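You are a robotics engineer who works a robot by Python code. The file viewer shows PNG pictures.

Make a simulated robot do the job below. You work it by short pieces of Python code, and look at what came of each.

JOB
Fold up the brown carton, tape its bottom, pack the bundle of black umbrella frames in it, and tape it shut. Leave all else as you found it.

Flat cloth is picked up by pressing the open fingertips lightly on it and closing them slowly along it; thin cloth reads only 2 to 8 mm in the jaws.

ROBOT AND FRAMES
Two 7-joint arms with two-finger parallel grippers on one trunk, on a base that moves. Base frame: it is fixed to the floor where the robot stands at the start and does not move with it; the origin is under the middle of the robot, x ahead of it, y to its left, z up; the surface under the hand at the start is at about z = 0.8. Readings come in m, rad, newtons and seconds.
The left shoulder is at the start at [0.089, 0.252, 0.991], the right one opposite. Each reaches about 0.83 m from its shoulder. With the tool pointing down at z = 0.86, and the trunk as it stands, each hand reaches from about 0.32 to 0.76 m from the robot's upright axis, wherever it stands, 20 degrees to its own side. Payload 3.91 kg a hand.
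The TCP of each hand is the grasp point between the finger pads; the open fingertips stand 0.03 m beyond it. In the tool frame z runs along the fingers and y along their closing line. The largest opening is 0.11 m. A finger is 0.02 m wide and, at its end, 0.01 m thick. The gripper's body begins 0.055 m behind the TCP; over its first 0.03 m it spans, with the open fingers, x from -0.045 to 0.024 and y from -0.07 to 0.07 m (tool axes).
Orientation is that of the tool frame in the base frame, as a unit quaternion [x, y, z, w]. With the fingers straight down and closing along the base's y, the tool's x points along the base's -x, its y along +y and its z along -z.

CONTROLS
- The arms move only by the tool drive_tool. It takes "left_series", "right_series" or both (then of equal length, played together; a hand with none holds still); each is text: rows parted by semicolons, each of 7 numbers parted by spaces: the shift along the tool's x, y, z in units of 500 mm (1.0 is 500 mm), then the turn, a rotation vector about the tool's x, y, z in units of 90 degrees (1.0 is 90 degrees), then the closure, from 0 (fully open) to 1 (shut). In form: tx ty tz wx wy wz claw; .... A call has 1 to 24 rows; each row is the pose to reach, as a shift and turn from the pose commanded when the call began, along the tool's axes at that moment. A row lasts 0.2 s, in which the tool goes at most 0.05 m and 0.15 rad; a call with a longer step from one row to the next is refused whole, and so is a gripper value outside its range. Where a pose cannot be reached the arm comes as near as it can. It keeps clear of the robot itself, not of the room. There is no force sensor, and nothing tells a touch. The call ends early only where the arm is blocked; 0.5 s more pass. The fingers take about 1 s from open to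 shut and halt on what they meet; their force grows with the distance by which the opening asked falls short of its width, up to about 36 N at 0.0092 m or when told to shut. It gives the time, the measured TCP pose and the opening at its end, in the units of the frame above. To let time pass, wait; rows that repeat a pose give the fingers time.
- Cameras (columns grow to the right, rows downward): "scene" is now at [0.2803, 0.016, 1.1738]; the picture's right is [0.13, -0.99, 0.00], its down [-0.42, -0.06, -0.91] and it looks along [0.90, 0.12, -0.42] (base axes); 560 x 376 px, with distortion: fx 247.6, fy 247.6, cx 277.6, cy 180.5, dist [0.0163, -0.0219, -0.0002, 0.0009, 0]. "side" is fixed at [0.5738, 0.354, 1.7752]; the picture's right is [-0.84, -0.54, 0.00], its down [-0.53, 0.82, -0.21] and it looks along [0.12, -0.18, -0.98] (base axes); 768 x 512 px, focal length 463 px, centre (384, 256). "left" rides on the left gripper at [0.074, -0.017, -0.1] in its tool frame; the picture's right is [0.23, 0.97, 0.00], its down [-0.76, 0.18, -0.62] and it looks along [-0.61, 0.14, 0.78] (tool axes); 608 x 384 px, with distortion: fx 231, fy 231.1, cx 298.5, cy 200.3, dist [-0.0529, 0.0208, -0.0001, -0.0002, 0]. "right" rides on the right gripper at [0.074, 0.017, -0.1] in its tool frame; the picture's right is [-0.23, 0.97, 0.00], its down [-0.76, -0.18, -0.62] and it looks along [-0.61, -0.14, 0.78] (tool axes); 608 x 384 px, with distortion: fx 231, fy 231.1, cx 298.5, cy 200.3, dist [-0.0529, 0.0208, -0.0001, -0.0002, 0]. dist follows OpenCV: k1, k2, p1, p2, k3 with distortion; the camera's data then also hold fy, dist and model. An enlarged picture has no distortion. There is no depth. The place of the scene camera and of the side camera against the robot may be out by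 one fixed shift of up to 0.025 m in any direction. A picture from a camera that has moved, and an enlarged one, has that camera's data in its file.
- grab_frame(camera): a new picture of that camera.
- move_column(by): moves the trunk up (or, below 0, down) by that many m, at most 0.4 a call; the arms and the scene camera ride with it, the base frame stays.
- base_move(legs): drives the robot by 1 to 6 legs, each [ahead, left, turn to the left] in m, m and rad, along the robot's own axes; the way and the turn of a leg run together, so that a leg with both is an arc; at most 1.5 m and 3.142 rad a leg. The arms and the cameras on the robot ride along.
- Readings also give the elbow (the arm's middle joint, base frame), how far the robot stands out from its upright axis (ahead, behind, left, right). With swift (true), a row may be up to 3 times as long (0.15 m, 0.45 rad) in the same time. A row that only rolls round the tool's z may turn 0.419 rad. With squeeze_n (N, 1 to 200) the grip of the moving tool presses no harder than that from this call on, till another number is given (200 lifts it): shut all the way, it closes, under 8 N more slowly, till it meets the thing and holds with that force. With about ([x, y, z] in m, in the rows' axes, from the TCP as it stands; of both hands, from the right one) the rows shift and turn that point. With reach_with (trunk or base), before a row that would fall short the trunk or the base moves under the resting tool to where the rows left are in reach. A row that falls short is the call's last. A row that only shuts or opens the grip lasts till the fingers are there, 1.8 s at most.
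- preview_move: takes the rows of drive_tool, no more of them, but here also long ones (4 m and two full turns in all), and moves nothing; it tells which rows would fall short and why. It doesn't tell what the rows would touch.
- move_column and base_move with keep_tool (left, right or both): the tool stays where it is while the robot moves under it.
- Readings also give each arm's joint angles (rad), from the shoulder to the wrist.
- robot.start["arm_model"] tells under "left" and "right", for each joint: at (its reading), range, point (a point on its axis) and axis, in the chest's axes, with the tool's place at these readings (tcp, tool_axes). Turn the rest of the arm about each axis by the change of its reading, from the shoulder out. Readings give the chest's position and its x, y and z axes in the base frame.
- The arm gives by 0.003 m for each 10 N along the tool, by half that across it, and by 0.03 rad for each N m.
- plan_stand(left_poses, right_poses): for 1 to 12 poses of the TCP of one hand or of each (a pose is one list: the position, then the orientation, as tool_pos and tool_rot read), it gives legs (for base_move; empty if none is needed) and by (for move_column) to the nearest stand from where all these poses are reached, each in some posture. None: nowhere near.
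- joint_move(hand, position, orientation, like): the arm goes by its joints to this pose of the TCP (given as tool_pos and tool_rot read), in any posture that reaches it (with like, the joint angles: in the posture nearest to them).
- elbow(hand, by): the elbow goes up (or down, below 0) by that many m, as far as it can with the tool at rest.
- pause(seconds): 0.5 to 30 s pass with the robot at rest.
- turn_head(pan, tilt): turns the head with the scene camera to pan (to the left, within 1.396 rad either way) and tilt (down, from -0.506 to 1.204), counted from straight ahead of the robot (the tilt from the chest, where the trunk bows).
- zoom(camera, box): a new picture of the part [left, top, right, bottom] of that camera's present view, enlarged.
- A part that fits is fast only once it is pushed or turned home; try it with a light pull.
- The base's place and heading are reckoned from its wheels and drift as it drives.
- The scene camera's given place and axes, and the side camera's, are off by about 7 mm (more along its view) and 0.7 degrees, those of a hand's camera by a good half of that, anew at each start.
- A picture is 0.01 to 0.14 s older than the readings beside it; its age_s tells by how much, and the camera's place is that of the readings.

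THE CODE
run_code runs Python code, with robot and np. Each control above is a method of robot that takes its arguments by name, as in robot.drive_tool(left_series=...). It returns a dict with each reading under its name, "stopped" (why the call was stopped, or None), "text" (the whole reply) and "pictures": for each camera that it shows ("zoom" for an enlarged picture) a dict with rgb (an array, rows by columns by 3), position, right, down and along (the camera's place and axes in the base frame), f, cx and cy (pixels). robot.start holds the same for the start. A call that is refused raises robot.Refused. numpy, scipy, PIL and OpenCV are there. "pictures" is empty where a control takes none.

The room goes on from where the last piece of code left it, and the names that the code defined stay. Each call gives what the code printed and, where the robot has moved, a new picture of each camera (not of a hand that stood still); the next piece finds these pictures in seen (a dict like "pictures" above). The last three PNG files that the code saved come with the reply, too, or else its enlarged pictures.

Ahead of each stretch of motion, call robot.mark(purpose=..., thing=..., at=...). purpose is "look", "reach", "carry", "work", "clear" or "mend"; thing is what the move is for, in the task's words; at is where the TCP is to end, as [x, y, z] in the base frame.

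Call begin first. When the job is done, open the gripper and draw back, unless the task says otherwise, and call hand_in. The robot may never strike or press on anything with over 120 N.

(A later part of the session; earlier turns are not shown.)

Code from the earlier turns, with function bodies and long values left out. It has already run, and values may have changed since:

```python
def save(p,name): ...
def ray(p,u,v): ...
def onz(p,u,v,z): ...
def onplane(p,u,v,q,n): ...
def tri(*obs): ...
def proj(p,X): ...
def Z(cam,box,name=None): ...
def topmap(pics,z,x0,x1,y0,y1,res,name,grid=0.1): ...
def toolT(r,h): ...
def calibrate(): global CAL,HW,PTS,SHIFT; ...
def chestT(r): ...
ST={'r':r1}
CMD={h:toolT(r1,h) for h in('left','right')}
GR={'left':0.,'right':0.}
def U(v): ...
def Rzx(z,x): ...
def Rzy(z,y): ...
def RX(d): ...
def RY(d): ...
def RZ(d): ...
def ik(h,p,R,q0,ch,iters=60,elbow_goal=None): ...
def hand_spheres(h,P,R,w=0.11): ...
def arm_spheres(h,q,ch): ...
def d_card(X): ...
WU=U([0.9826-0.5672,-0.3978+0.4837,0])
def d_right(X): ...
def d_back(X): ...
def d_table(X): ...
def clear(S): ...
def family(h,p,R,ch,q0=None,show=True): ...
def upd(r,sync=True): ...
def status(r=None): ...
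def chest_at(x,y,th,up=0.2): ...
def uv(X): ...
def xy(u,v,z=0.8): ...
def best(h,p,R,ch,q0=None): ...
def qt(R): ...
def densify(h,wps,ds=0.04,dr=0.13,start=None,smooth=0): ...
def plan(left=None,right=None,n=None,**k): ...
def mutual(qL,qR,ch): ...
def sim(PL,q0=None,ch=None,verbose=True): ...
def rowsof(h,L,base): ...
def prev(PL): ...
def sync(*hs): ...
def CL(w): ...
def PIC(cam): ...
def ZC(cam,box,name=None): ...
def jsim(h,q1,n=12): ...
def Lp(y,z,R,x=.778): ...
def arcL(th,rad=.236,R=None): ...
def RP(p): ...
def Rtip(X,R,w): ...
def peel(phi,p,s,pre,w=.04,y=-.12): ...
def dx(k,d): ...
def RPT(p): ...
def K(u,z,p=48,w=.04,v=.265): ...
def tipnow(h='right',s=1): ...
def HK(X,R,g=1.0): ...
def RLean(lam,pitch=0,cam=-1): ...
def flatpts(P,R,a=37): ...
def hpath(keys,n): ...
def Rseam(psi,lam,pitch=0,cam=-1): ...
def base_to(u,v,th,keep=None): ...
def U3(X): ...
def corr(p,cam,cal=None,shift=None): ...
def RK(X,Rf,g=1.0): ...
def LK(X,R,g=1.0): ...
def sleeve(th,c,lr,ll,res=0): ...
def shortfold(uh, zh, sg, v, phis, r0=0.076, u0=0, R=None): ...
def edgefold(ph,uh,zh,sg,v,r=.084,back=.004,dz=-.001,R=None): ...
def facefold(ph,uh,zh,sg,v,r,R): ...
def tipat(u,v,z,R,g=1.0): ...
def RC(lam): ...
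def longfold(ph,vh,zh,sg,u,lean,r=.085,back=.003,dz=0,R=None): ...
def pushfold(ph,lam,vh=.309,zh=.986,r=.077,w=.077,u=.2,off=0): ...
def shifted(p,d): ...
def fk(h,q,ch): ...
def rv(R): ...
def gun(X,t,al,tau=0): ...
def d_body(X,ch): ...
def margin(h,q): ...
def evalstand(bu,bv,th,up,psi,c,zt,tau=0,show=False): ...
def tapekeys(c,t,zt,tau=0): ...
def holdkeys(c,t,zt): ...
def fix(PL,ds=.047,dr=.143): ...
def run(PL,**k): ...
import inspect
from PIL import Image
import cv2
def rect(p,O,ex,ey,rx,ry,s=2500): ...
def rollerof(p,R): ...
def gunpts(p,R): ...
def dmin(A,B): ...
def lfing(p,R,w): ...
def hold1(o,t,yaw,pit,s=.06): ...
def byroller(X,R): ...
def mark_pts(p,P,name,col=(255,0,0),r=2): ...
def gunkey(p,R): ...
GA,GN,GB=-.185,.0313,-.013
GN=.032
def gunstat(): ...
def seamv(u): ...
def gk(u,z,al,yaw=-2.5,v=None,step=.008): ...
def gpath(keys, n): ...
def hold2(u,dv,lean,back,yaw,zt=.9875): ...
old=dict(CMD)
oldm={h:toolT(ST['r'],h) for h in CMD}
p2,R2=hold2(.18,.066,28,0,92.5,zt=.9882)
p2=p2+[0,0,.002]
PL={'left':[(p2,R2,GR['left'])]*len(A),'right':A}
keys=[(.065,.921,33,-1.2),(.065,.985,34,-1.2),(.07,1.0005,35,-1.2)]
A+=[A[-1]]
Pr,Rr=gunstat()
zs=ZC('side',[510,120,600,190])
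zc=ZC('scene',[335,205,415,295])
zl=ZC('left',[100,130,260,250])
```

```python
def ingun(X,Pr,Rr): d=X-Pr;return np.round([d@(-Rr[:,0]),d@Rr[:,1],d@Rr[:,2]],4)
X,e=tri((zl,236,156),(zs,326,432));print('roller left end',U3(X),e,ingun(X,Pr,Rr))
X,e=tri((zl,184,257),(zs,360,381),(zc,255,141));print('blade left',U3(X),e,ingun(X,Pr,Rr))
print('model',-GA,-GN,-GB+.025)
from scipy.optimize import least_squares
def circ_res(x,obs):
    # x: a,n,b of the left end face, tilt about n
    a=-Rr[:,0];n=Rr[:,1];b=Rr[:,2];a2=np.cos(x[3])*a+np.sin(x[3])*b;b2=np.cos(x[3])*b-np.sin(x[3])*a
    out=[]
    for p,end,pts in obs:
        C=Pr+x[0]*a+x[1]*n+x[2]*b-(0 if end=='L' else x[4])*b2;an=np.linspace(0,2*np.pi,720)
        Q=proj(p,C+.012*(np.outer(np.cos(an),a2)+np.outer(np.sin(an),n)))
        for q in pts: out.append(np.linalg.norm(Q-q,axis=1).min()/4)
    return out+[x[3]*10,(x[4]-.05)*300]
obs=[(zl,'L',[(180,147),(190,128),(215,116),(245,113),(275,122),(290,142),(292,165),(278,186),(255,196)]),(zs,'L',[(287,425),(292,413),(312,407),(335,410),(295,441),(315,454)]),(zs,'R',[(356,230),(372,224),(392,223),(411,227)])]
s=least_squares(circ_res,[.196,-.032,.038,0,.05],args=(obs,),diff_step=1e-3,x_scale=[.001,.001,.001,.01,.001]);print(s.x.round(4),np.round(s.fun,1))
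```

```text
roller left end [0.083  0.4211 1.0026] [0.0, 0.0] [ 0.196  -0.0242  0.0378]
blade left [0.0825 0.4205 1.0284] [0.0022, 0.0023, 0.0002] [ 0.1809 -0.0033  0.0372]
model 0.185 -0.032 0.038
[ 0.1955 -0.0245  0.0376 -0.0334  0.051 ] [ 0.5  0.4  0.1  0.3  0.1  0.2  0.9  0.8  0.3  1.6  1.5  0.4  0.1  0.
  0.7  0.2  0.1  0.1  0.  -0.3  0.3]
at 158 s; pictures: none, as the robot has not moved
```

```python
for px,b_ in[((360,381),.0385),((424,197),-.0145)]:
    o_,d_=ray(zs,*px);s_=((Pr+b_*Rr[:,2]-o_)@Rr[:,2])/(d_@Rr[:,2]);print('blade',ingun(o_+s_*d_,Pr,Rr)-[.196,-.0245,0])
GA,GN,GB=-.196,.0245,-.0125
X0=U3(rollerof(*CMD['right']));print('cmd roller now',X0)
keys=[(X0[0],X0[2],35,-1.2),(.072,1.0005,35,-1.2),(.063,.9945,34.5,-1.2),(.0605,.985,34,-1.2),(.0655,.975,34,-1.2),(.0655,.965,34,-1.2)]
A=gpath(keys,[1,1,1,1,1])
robot.mark(purpose='work',thing='tape on the bottom of the carton',at=[float(x) for x in A[-1][0]])
run({'right':A});Pr,Rr=gunstat()
zs=ZC('side',[510,120,600,190]);zc=ZC('scene',[320,225,420,315]);zl=ZC('left',[100,130,260,250])
mark_pts(zs,gunkey(Pr,Rr),'a.png');mark_pts(zc,gunkey(Pr,Rr),'b.png');mark_pts(zl,gunkey(Pr,Rr),'c.png')
```

```text
blade [-0.0153  0.0266  0.0385]
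blade [-0.0125  0.022  -0.0145]
cmd roller now [0.0833 0.3951 1.0003]
t 159.1 stopped None base [0.0098, 0.078, 0.015] chest [0.0493, 0.0776, 1.175]
left [ 0.5779 -0.0012  1.023 ] err mm [ 0.3 -0.4  6.3] rot [-0.005 -0.006  0.   ] w 0.0702 E [0.3966, 0.3477, 1.1542] q [1.93, 0.126, -1.41, 1.262, 1.597, -1.22, -0.321] {'card': 0.062, 'rwall': 0.451, 'back': 0.338, 'table': 0.253}
right [ 0.3358 -0.1392  1.0955] err mm [-0.7 -2.7  0.6] rot [-0.001 -0.003  0.001] w 0.0217 E [0.1117, -0.4492, 0.9816] q [0.454, 0.972, 0.068, 2.206, 2.538, -1.246, 1.042] {'card': 0.407, 'rwall': 0.063, 'back': 0.603, 'table': 0.236}
roller meas [0.0645 0.3935 0.9659] cmd [0.0655 0.3961 0.965 ] rot err tool [ 0.002   0.     -0.0023]
at 159 s; pictures: scene, right, side, a.png, b.png, c.png
```

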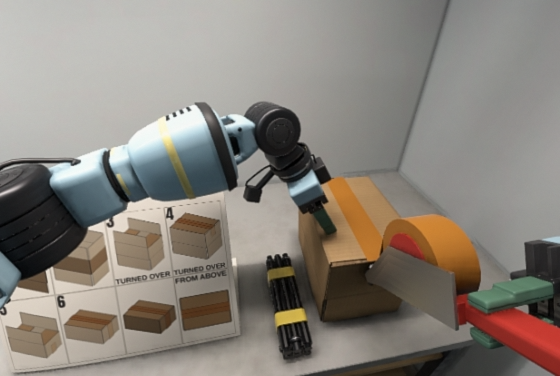

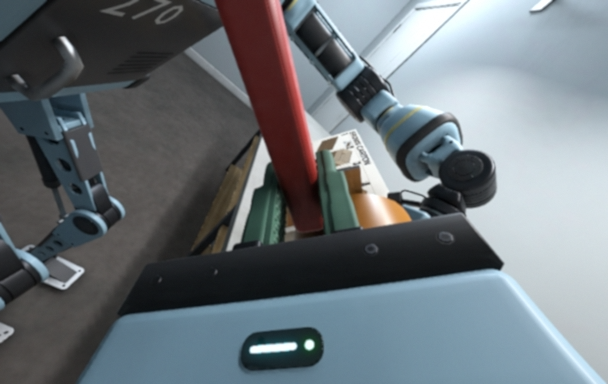

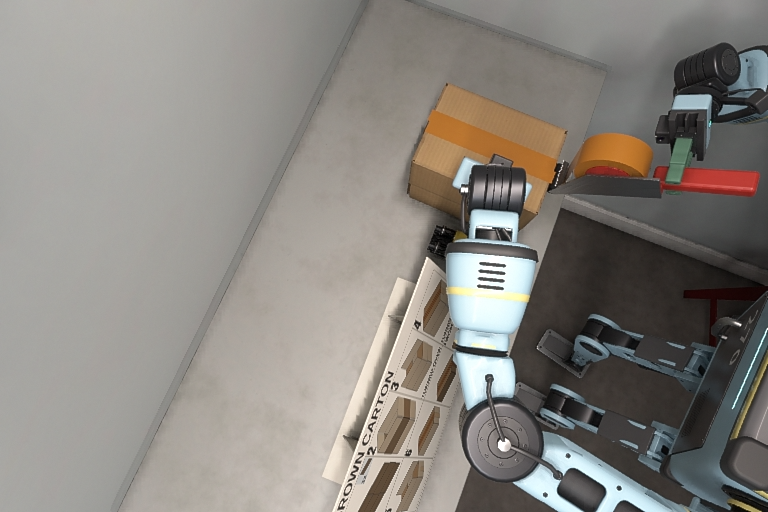

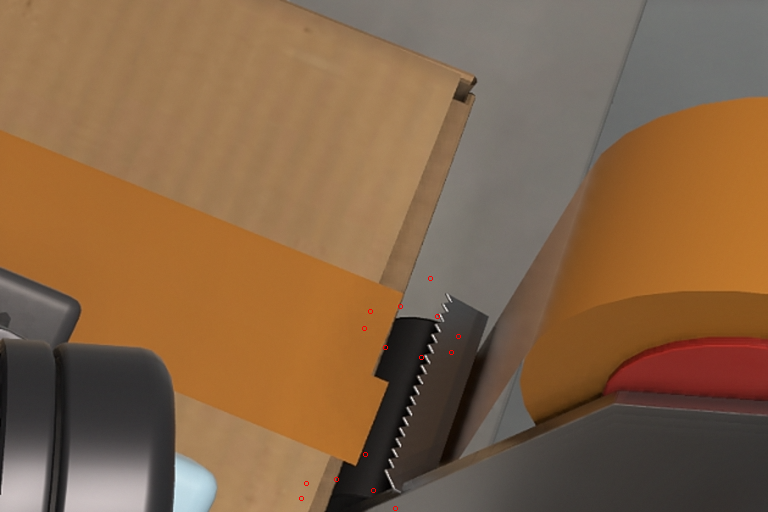

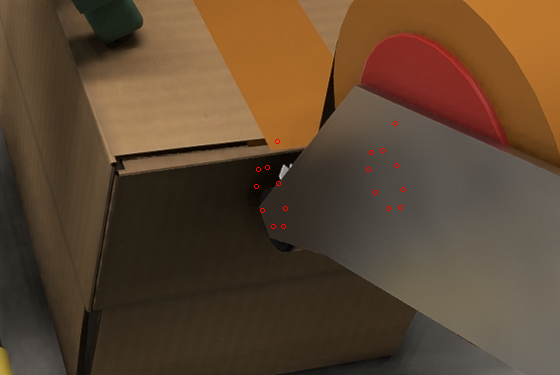

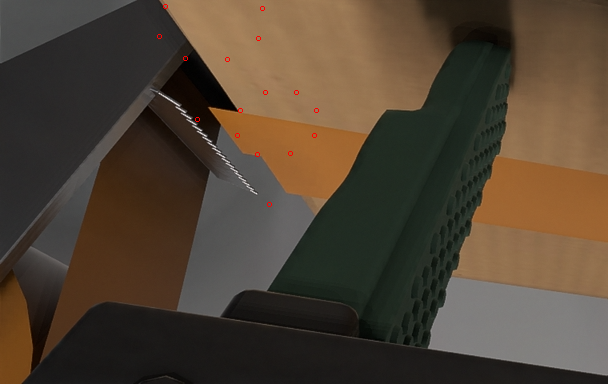

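```python
for nm,ob in[('blade L',[(zl,154,91),(zs,386,471)]),('blade R',[(zl,257,194),(zs,449,296)])]:
    X,e=tri(*ob);print(nm,U3(X),e,ingun(X,Pr,Rr))
obs=[(zc,'L',[(266,190),(276,187),(273,243),(287,251),(298,247)]),(zs,'R',[(400,317),(420,317),(438,321)])]
def res2(x): return circ_res([x[0],x[1],.0376,-.01,.051],obs)
s=least_squares(res2,[.196,-.032],diff_step=1e-3,x_scale=[.001,.001]);print(s.x.round(4),np.round(s.fun,1))
Xr=Pr-s.x[0]*Rr[:,0]+s.x[1]*Rr[:,1]+.0125*Rr[:,2];print(U3(Xr))
ZC('scene',[345,250,395,300],'a.png');
```

```text
blade L [0.0622 0.4199 0.9894] [0.002, 0.002] [ 0.1806 -0.0065  0.0388]
blade R [0.0644 0.3691 0.9908] [0.0011, 0.0011] [ 0.1825 -0.0037 -0.012 ]
[ 0.1909 -0.0307] [ 0.2  0.2  0.8  0.3  1.6  1.3  0.3  0.3 -0.1  0.3]
[0.0568 0.3937 0.9636]
at 159 s; pictures: a.png
```

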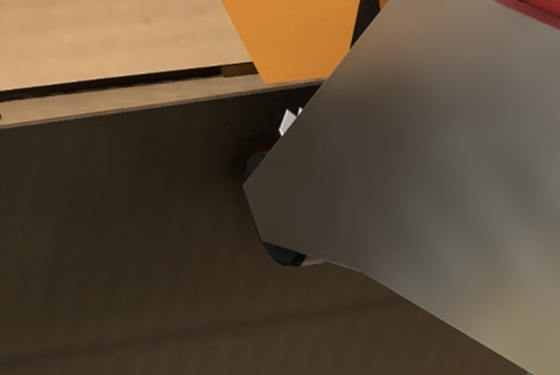

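```python
GA,GN,GB=-.195,.031,-.0125
X0=U3(rollerof(*CMD['right']));print('cmd roller now',X0)
keys=[(X0[0],X0[2],34,-1.2),(.0675,.976,34,-1.2),(.0675,.95,33.5,-1.2)]
A=gpath(keys,[2,3])
run({'right':A});Pr,Rr=gunstat()
zs=ZC('side',[510,120,600,190]);zc=ZC('scene',[320,235,420,325]);zl=ZC('left',[100,130,260,250])
mark_pts(zs,gunkey(Pr,Rr),'a.png');mark_pts(zc,gunkey(Pr,Rr),'b.png');ZC('scene',[345,250,395,300],'c.png');
```

```text
cmd roller now [0.061  0.3962 0.9602]
t 160.5 stopped None base [0.0098, 0.078, 0.015] chest [0.0494, 0.0775, 1.1749]
left [ 0.5779 -0.0013  1.0228] err mm [ 0.3 -0.5  6.1] rot [-0.005 -0.006  0.   ] w 0.0702 E [0.3966, 0.3477, 1.1542] q [1.93, 0.126, -1.41, 1.262, 1.597, -1.22, -0.323] {'card': 0.062, 'rwall': 0.451, 'back': 0.338, 'table': 0.253}
right [ 0.3414 -0.1383  1.0843] err mm [-0.4 -2.7  0.8] rot [-0.001 -0.008  0.004] w 0.0217 E [0.1129, -0.4445, 0.9763] q [0.463, 0.949, 0.038, 2.176, 2.513, -1.265, 1.005] {'card': 0.401, 'rwall': 0.068, 'back': 0.596, 'table': 0.222}
roller meas [0.0676 0.3937 0.952 ] cmd [0.0675 0.396  0.95  ] rot err tool [ 0.004   0.0021 -0.008 ]
at 161 s; pictures: scene, right, side, a.png, b.png, c.png
```

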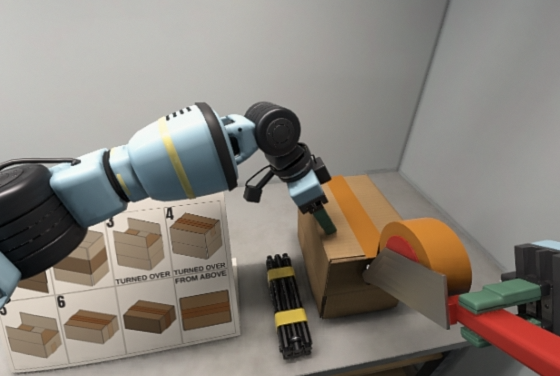

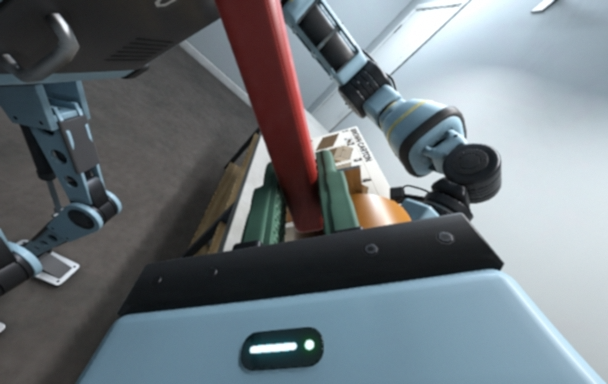

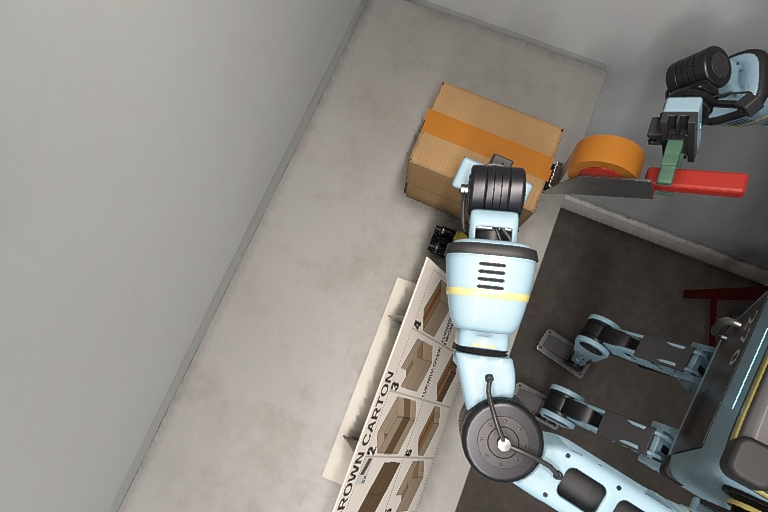

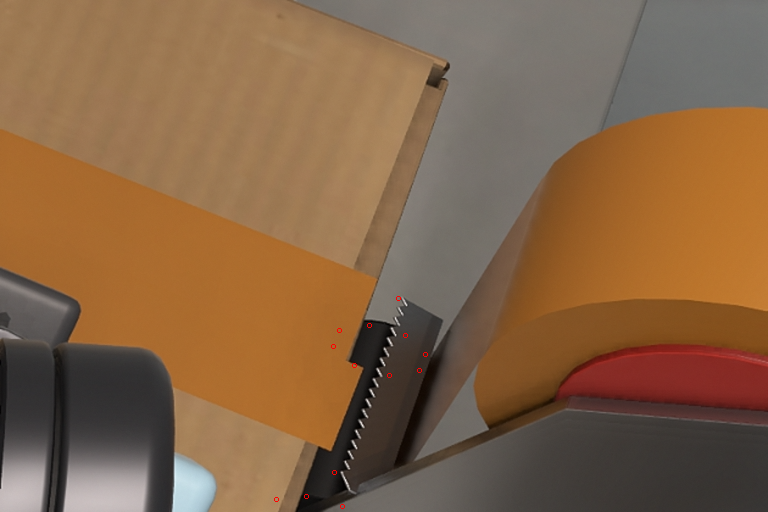

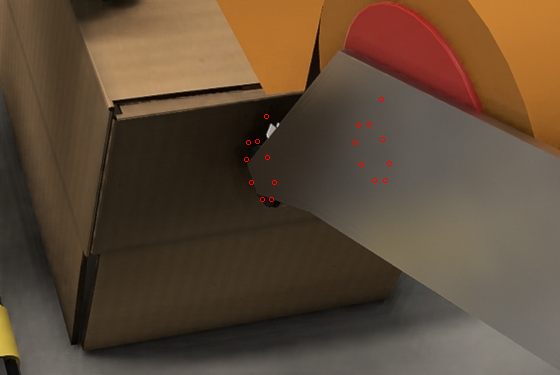

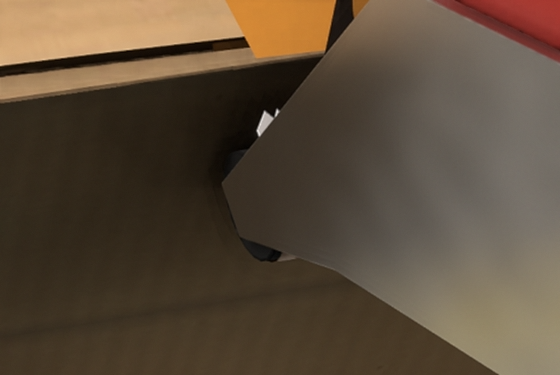

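```python
for h in('left','right'):
    Rd=oldm[h][1]@old[h][1].T;pt=oldm[h][0]+Rd@(CMD[h][0]-old[h][0]);Rt=Rd@CMD[h][1];P_,R_=toolT(ST['r'],h)
    print(h,'meas - est true cmd',((P_-pt)*1000).round(1),rv(R_@Rt.T).round(3))
def bright(p,name,g=2.2):
    im=np.asarray(p['rgb']).astype(float)/255;Image.fromarray((np.clip(im*g,0,1)**.8*255).astype(np.uint8)).save(name)
bright(ZC('scene',[335,240,395,300]),'c.png',3)
for nm,px,z in[('NR',(448,66),.986),('wallB',(378,278),.984),('wallB left',(297,511),.984)]: print(nm,U3(onz(zs,*px,z)))
print(U3(onz(zc,117,120,.984)),U3(onz(zc,300,94,.984)))
```

```text
left meas - est true cmd [ 0.  -0.2  0.8] [0.003 0.009 0.004]
right meas - est true cmd [ 0.8 -1.   3.1] [-0.005  0.006  0.002]
NR [0.081  0.3073 0.986 ]
wallB [0.0797 0.3677 0.984 ]
wallB left [0.0797 0.4339 0.984 ]
[0.0799 0.4799 0.984 ] [0.078  0.4026 0.984 ]
at 161 s; pictures: c.png
```

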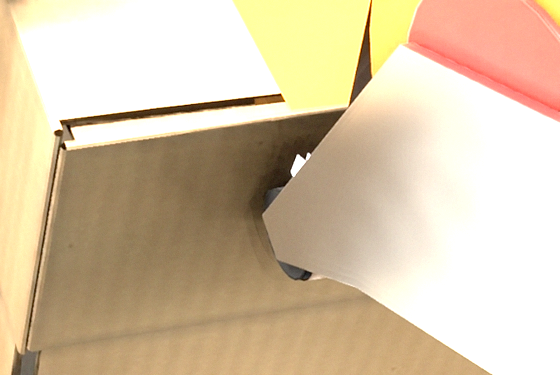

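```python
sync()
pl,Rl=CMD['left'];p2=np.array([pl[0],pl[1],1.0155]);R2=Rl
X0=U3(rollerof(*CMD['right']));print(X0)
vB=.393
def gk(u,z,al,yaw=-2.5,v=None,step=.008):
    k=gun(xy(u,seamv(u) if v is None else v,z),-(RZ(yaw)@WU),al)[0];return (k[0],k[1],1,step)
keys=[(X0[0],X0[2],33.5,-1.0,X0[1]),(.0715,.960,33.5,-.8,vB),(.0715,.978,33.5,-.8,vB),(.072,.945,33.5,-.8,vB)]
A=gpath(keys,[1,2,4]);A=[(CMD['right'][0],CMD['right'][1],1)]*2+A
robot.mark(purpose='mend',thing='tape on the bottom of the carton',at=[float(x) for x in A[-1][0]])
run({'left':[(p2,R2,GR['left'])]*len(A),'right':A});Pr,Rr=gunstat()
zs=ZC('side',[510,120,600,190]);zc=ZC('scene',[320,235,420,325])
mark_pts(zs,gunkey(Pr,Rr),'a.png');mark_pts(zc,gunkey(Pr,Rr),'b.png');bright(ZC('scene',[335,240,395,300]),'c.png',2.5)
```

```text
[0.0676 0.3937 0.952 ]
t 162.7 stopped None base [0.0098, 0.078, 0.015] chest [0.0481, 0.0775, 1.176]
left [ 0.579  -0.0019  1.02  ] err mm [ 1.1 -0.6  4.5] rot [-0.006  0.008 -0.001] w 0.0699 E [0.3952, 0.3476, 1.1474] q [1.922, 0.126, -1.407, 1.255, 1.599, -1.216, -0.328] {'card': 0.061, 'rwall': 0.452, 'back': 0.337, 'table': 0.251}
right [ 0.3457 -0.1383  1.0789] err mm [-1.3  0.3  0.4] rot [ 0.003  0.011 -0.004] w 0.0217 E [0.115, -0.4433, 0.9756] q [0.469, 0.942, 0.021, 2.157, 2.51, -1.272, 1.007] {'card': 0.399, 'rwall': 0.069, 'back': 0.594, 'table': 0.218}
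roller meas [0.0695 0.3938 0.9441] cmd [0.072 0.393 0.945] rot err tool [-0.0064 -0.      0.0098]
at 163 s; pictures: scene, right, side, a.png, b.png, c.png
```

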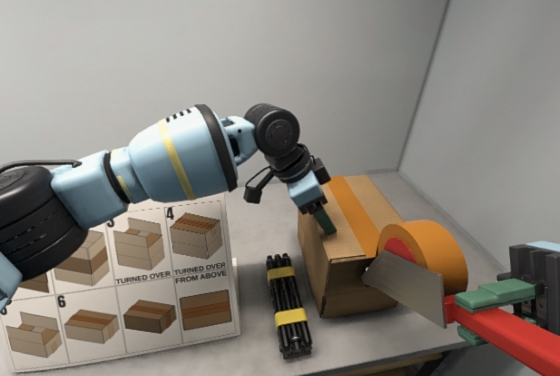

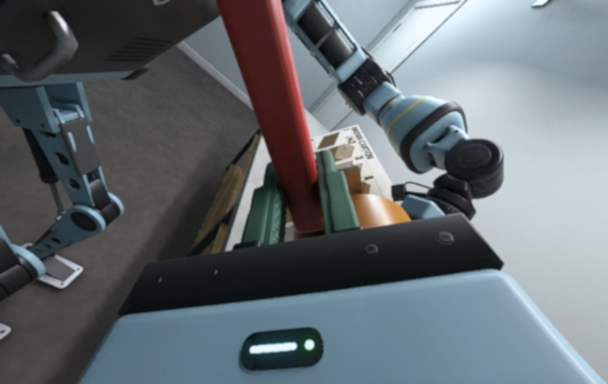

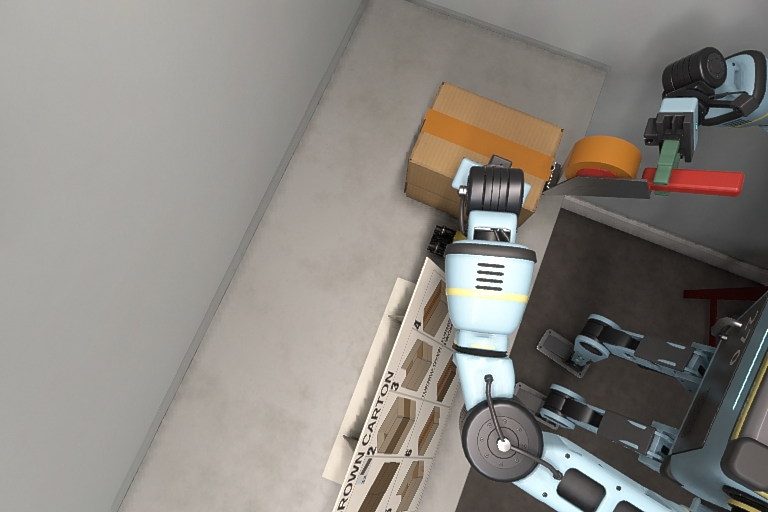

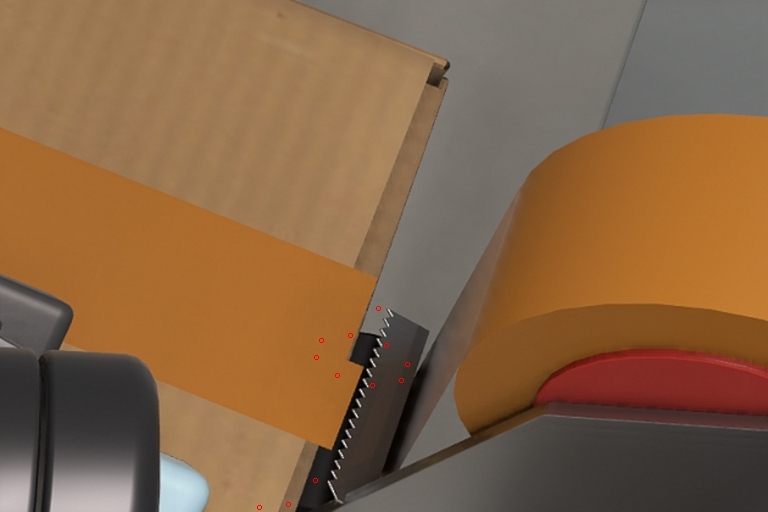

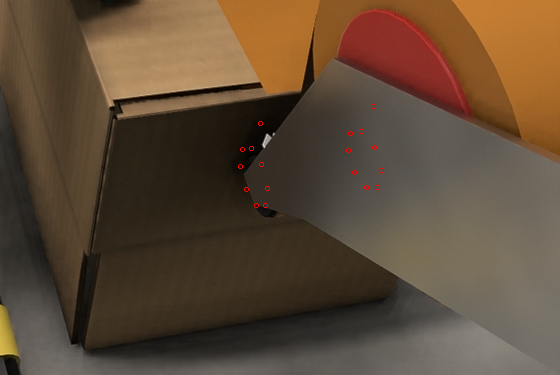

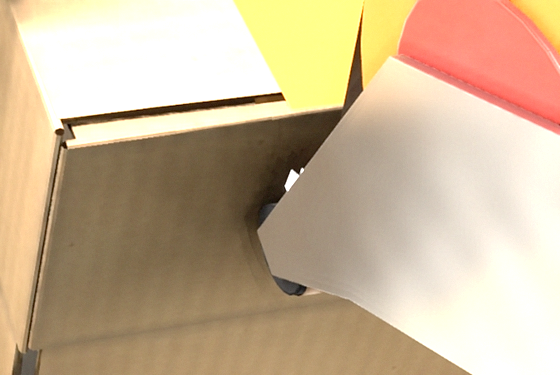

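```python
z=ZC('scene',[350,245,395,295]);im=np.asarray(z['rgb']).astype(float);im=cv2.GaussianBlur(im,(0,0),2)
sat=(im[...,0]-im[...,2])/(im[...,0]+im[...,2]+1);Image.fromarray((np.clip(sat*1.5,0,1)*255).astype(np.uint8)).save('a.png')
bright(z,'b.png',3.5)
bright(ZC('left',[90,110,230,230]),'c.png',1.5)
```

```text
at 163 s; pictures: a.png, b.png, c.png
```

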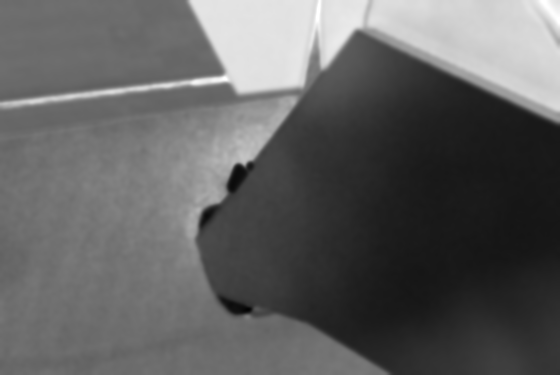

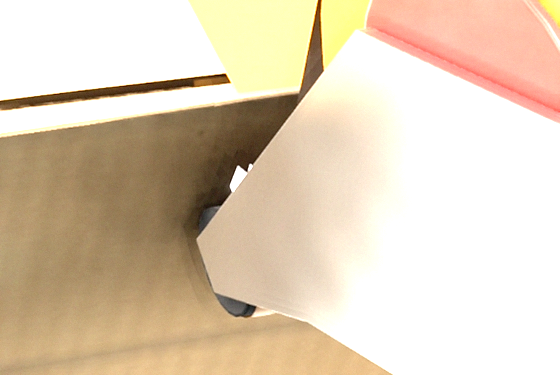

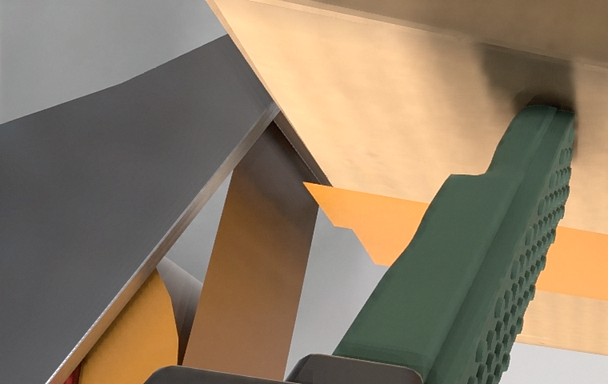

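```python
keys=[(.072,.945,33.5,-.8,vB),(.0765,.955,33.5,-.8,vB),(.0765,.985,33.5,-.8,vB),(.0765,.945,33.5,-.8,vB)]
A=gpath(keys,[1,3,5])
run({'right':A});Pr,Rr=gunstat()
zs=ZC('side',[510,120,600,190]);zc=ZC('scene',[320,235,420,325])
mark_pts(zs,gunkey(Pr,Rr),'a.png');mark_pts(zc,gunkey(Pr,Rr),'b.png');bright(ZC('scene',[335,240,395,300]),'c.png',2.5)
```

```text
t 165.0 stopped None base [0.0098, 0.078, 0.015] chest [0.048, 0.0774, 1.176]
left [ 0.5795 -0.0017  1.0201] err mm [ 1.6 -0.4  4.6] rot [-0.009  0.003  0.003] w 0.0698 E [0.3984, 0.3478, 1.1482] q [1.922, 0.126, -1.407, 1.255, 1.597, -1.215, -0.326] {'card': 0.061, 'rwall': 0.452, 'back': 0.337, 'table': 0.251}
right [ 0.3505 -0.137   1.078 ] err mm [-1.   0.7 -0.5] rot [-0.001  0.024  0.005] w 0.0217 E [0.1226, -0.4402, 0.9751] q [0.503, 0.937, -0.01, 2.142, 2.505, -1.278, 1.021] {'card': 0.394, 'rwall': 0.07, 'back': 0.589, 'table': 0.216}
roller meas [0.0724 0.3951 0.9411] cmd [0.0765 0.393  0.945 ] rot err tool [0.     0.006  0.0239]
at 165 s; pictures: scene, right, side, a.png, b.png, c.png
```

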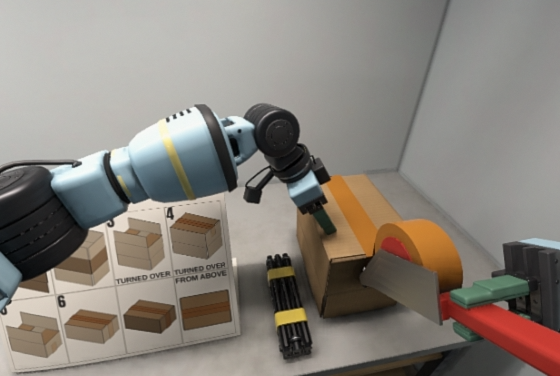

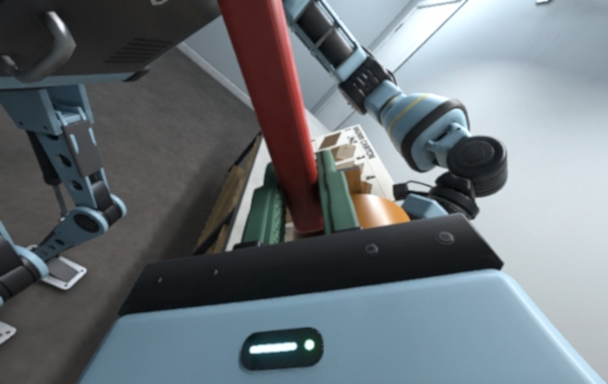

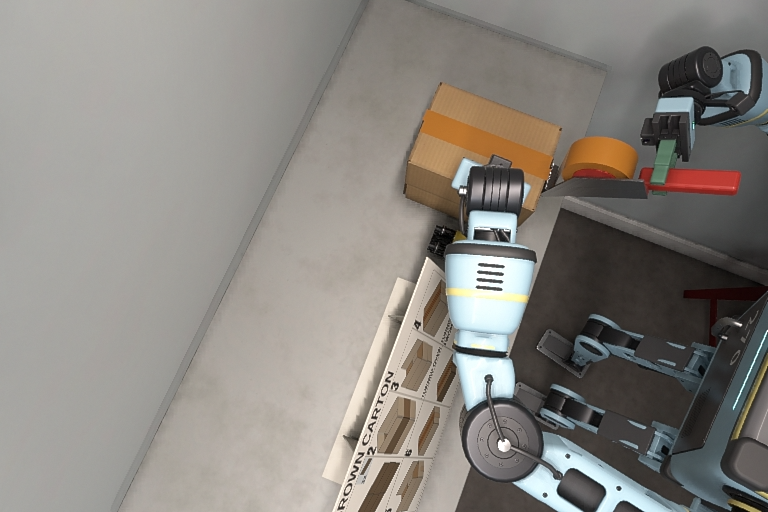

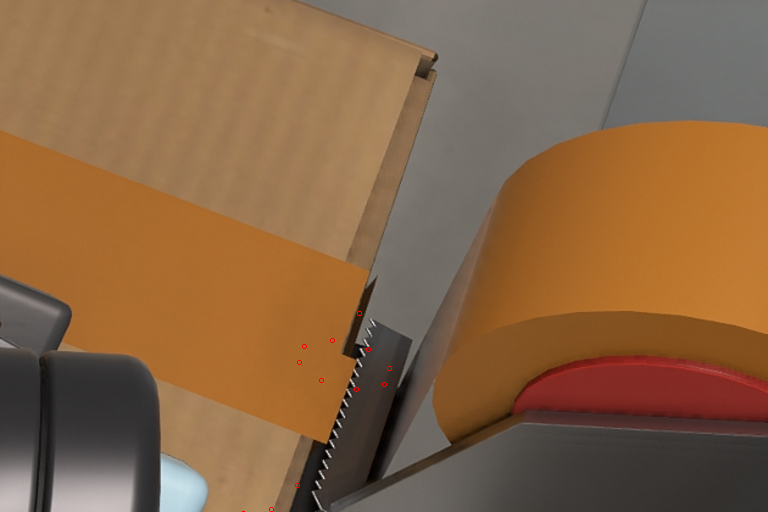

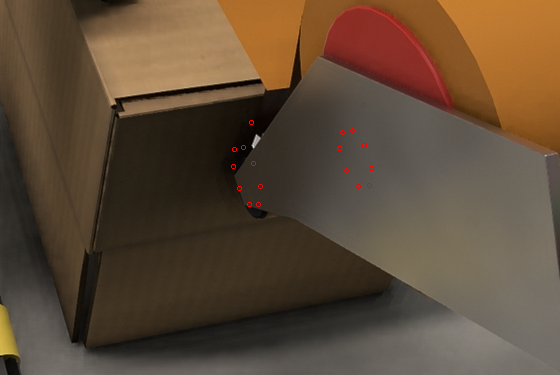

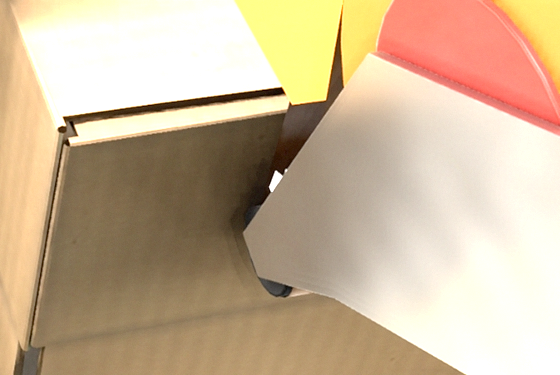

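```python
keys=[(.0765,.945,33.5,-.8,vB),(.077,.926,33.5,-.8,vB),(.078,.926,52,-.8,vB),(.0745,.926,63,-.8,vB)]
A=gpath(keys,[3,3,2]);PL={'right':A};sim(PL);prev(PL)
robot.mark(purpose='work',thing='tape on the bottom of the carton (cut it)',at=[float(x) for x in A[-1][0]])
run(PL);Pr,Rr=gunstat()
zs=ZC('side',[510,120,600,190]);zc=ZC('scene',[320,235,420,325])
mark_pts(zs,gunkey(Pr,Rr),'a.png');mark_pts(zc,gunkey(Pr,Rr),'b.png');bright(ZC('scene',[335,245,395,305]),'c.png',2.5)
```

```text
sim right rows 8 ikerr 0.000 {'card': (0.359, 7), 'rwall': (0.061, 6), 'back': (0.5, 7), 'table': (0.196, 2)} q [ 0.96  0.92 -0.36  1.89  2.54 -1.26  1.53] E [ 0.21 -0.43  1.  ]
mutual 0.148
every row is in reach
t 167.0 stopped None base [0.0098, 0.078, 0.015] chest [0.0486, 0.078, 1.1745]
left [ 0.5796 -0.0006  1.0211] err mm [1.7 0.7 5.6] rot [-0.004 -0.001  0.002] w 0.0692 E [0.3971, 0.3457, 1.152] q [1.923, 0.127, -1.408, 1.255, 1.593, -1.215, -0.328] {'card': 0.059, 'rwall': 0.453, 'back': 0.336, 'table': 0.251}
right [ 0.4276 -0.122   1.1187] err mm [-5.   0.1  4.9] rot [-0.006  0.028  0.018] w 0.0219 E [0.2065, -0.4329, 1.0049] q [0.969, 0.923, -0.354, 1.902, 2.545, -1.265, 1.574] {'card': 0.358, 'rwall': 0.062, 'back': 0.503, 'table': 0.221}
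roller meas [0.0641 0.3951 0.9292] cmd [0.0745 0.393  0.926 ] rot err tool [0.0167 0.0075 0.0284]
at 167 s; pictures: scene, right, side, a.png, b.png, c.png
```

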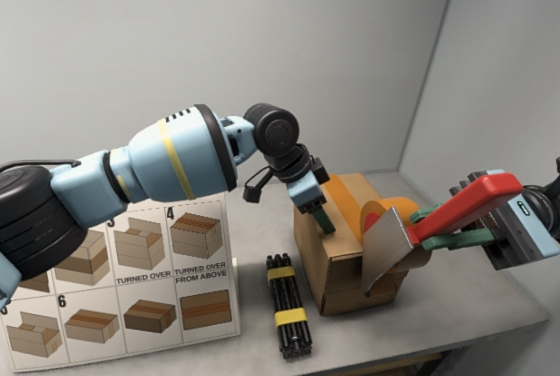

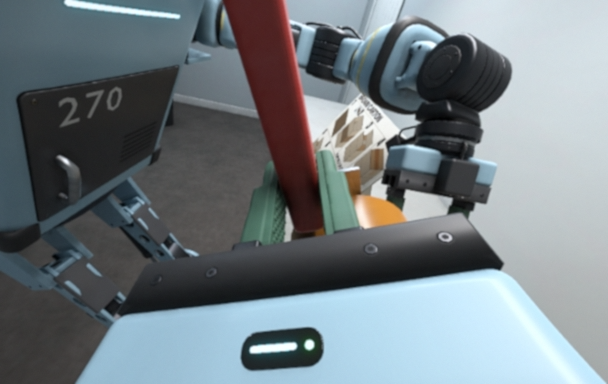

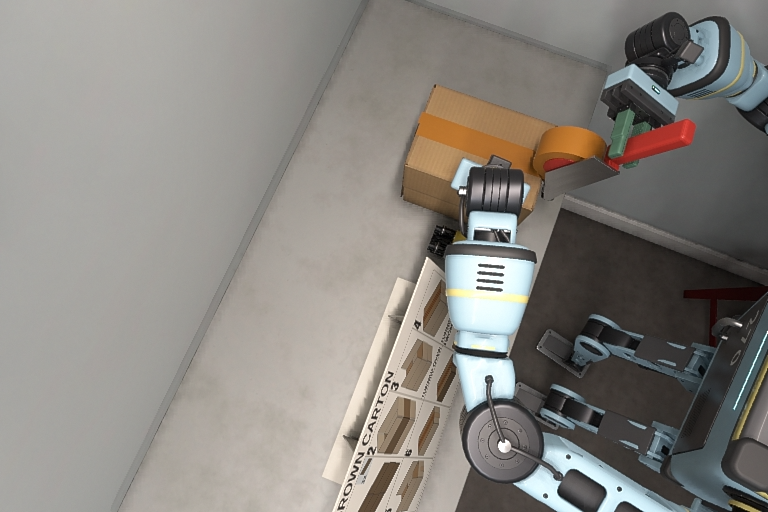

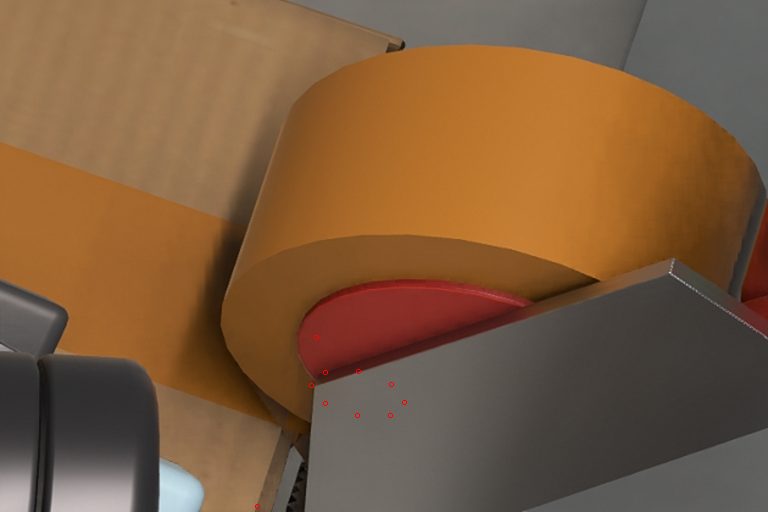

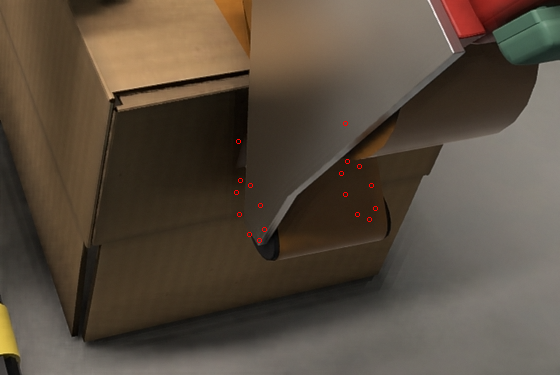

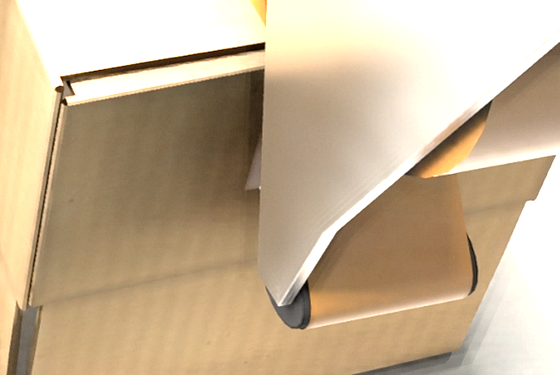

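```python
zl=ZC('left',[70,100,230,240]);bright(zl,'a.png',1.5)
z=ZC('scene',[350,255,380,295]);bright(z,'b.png',3);zs=ZC('side',[525,160,570,205]);bright(zs,'c.png',1.5)
print(U3(onz(zc,117,111,.984)),U3(onz(zc,247,88,.984)))
```

```text
[0.0832 0.4785 0.984 ] [0.084  0.4223 0.984 ]
at 167 s; pictures: a.png, b.png, c.png
```

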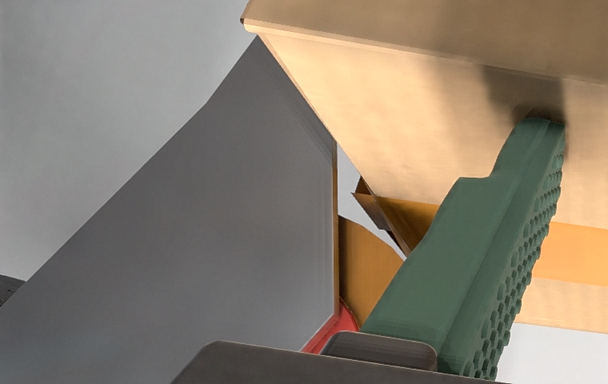

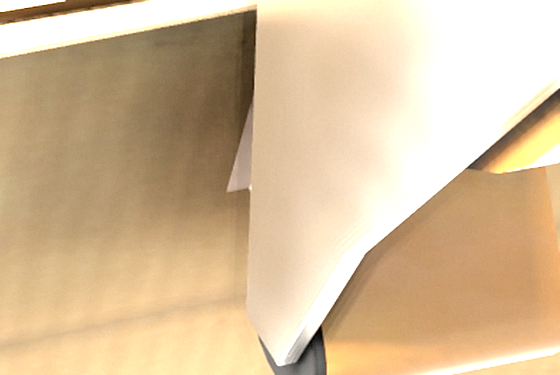

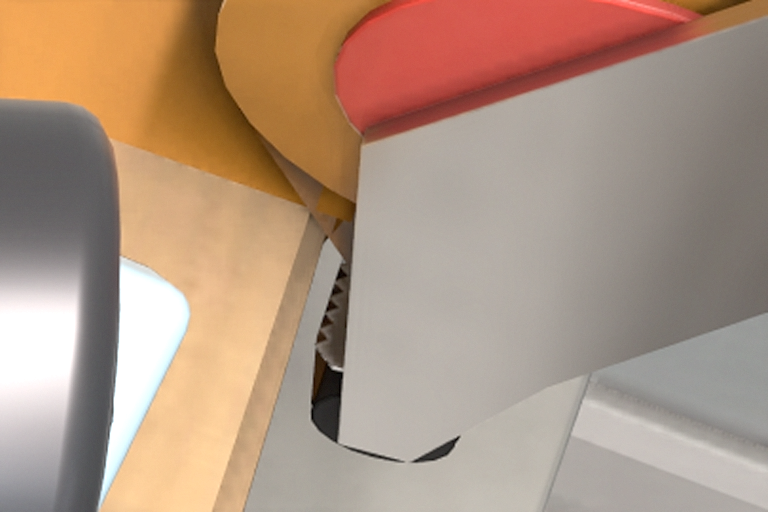

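```python
keys=[(.0745,.926,63,-.8,vB),(.04,.935,63,-.8,vB)]
A=gpath(keys,[3])
robot.mark(purpose='clear',thing='tape dispenser',at=[float(x) for x in A[-1][0]])
run({'right':A});Pr,Rr=gunstat()
zs=ZC('side',[400,70,620,230],'a.png');zc=ZC('scene',[320,235,420,325]);bright(zc,'b.png',2);bright(ZC('left',[30,60,230,240]),'c.png',1.3)
```

```text
t 168.0 stopped None base [0.0098, 0.078, 0.015] chest [0.0478, 0.0773, 1.1745]
left [ 0.5798 -0.0006  1.0197] err mm [1.9 0.7 4.2] rot [-0.006  0.003  0.003] w 0.0697 E [0.3971, 0.3457, 1.152] q [1.923, 0.126, -1.407, 1.255, 1.597, -1.216, -0.328] {'card': 0.061, 'rwall': 0.452, 'back': 0.337, 'table': 0.25}
right [ 0.3995 -0.1278  1.1228] err mm [ 0.7  1.3 -0. ] rot [-0.001 -0.003  0.   ] w 0.0216 E [0.1822, -0.4491, 1.0122] q [0.855, 0.997, -0.262, 2.016, 2.581, -1.218, 1.546] {'card': 0.375, 'rwall': 0.051, 'back': 0.535, 'table': 0.239}
roller meas [0.0414 0.3938 0.9351] cmd [0.04  0.393 0.935] rot err tool [ 0.001  -0.0013 -0.0022]
at 168 s; pictures: scene, right, side, a.png, b.png, c.png
```

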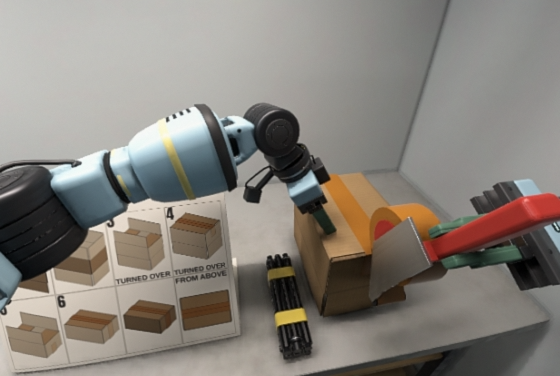

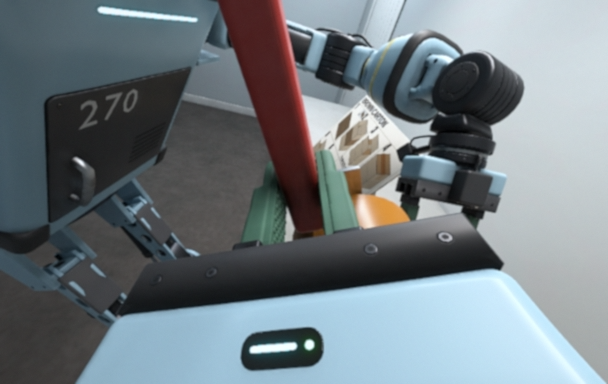

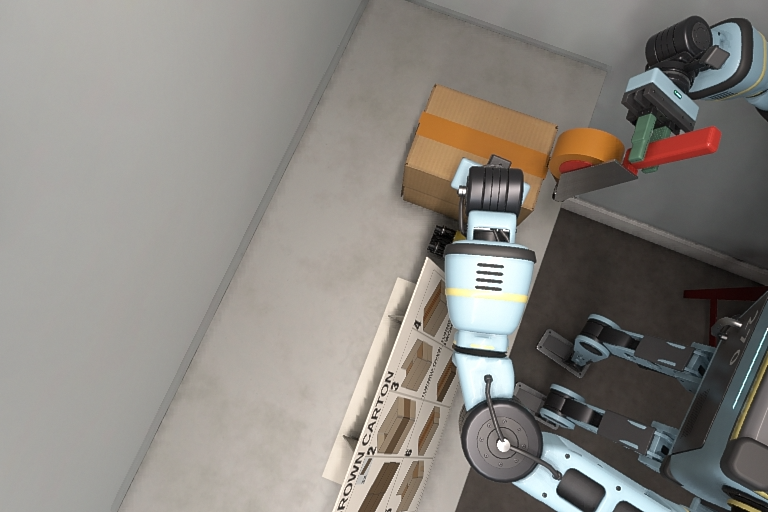

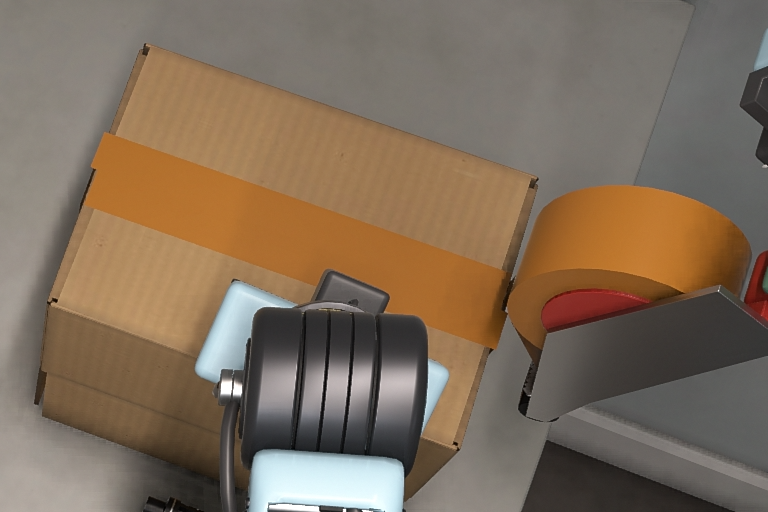

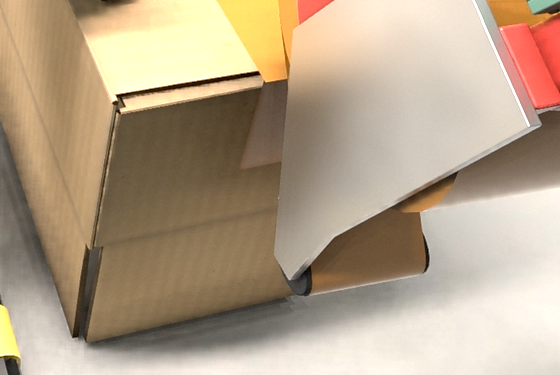

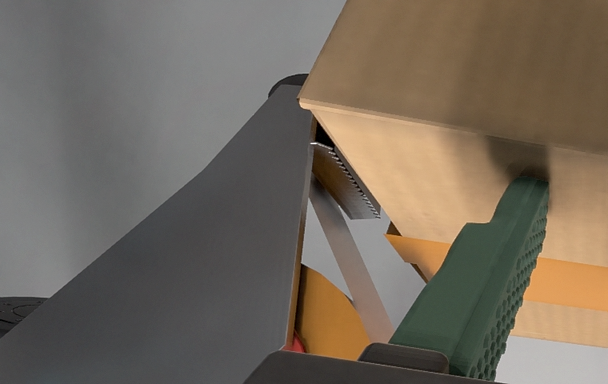

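```python
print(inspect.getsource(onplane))
o_,d_=ray(zc,240,169);P_=xy(.082,.42,.95);s_=((P_-o_)@WU)/(d_@WU);print('tape end',U3(o_+s_*d_))
for nm,px,z in[('FR',(146,44),.986),('NR',(538,180),.986),('NL',(457,450),.986),('FL',(49,302),.986),('bot FL',(42,416),.801)]: print(nm,U3(onz(zs,*px,z)))
print('bot NL',U3(onz(zc,87,341,.801)),'NL',U3(onz(zc,117,107,.986)))
pS=PIC('side')
for nm,px in[('table NR',(607,67)),('table front',(497,392)),('bundle',(433,238)),('bundle',(530,272))]: print(nm,U3(onz(pS,*px,.801 if 'table' in nm else .825)))
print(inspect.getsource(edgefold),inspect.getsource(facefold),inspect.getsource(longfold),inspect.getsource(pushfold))
```

```text
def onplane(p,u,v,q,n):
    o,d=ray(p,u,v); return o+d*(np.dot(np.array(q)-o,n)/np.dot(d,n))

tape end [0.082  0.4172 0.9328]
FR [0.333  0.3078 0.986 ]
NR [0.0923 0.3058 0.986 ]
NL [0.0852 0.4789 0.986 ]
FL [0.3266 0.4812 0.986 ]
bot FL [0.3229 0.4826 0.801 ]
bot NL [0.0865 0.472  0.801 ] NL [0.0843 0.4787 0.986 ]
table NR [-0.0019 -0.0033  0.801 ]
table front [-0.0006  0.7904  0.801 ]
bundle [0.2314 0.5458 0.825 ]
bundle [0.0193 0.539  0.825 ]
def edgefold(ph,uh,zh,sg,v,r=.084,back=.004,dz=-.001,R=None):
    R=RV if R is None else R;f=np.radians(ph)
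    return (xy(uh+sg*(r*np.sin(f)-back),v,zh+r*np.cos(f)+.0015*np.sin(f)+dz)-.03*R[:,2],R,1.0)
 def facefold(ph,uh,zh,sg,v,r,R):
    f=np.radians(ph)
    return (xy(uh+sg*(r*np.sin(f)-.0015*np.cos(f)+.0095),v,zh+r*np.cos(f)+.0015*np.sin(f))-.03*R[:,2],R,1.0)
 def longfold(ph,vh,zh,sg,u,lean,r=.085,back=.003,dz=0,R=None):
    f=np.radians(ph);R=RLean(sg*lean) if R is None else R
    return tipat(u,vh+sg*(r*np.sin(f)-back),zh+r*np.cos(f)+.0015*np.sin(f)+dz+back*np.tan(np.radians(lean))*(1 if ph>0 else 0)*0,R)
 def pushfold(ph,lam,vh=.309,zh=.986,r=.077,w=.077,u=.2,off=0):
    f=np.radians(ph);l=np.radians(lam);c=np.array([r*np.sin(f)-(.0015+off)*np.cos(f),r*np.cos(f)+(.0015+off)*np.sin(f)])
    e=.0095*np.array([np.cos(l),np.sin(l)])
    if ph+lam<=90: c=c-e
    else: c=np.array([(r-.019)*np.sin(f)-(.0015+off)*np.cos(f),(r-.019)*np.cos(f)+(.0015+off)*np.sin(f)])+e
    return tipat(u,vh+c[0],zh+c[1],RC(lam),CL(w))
at 168 s; pictures: none, as the robot has not moved
```

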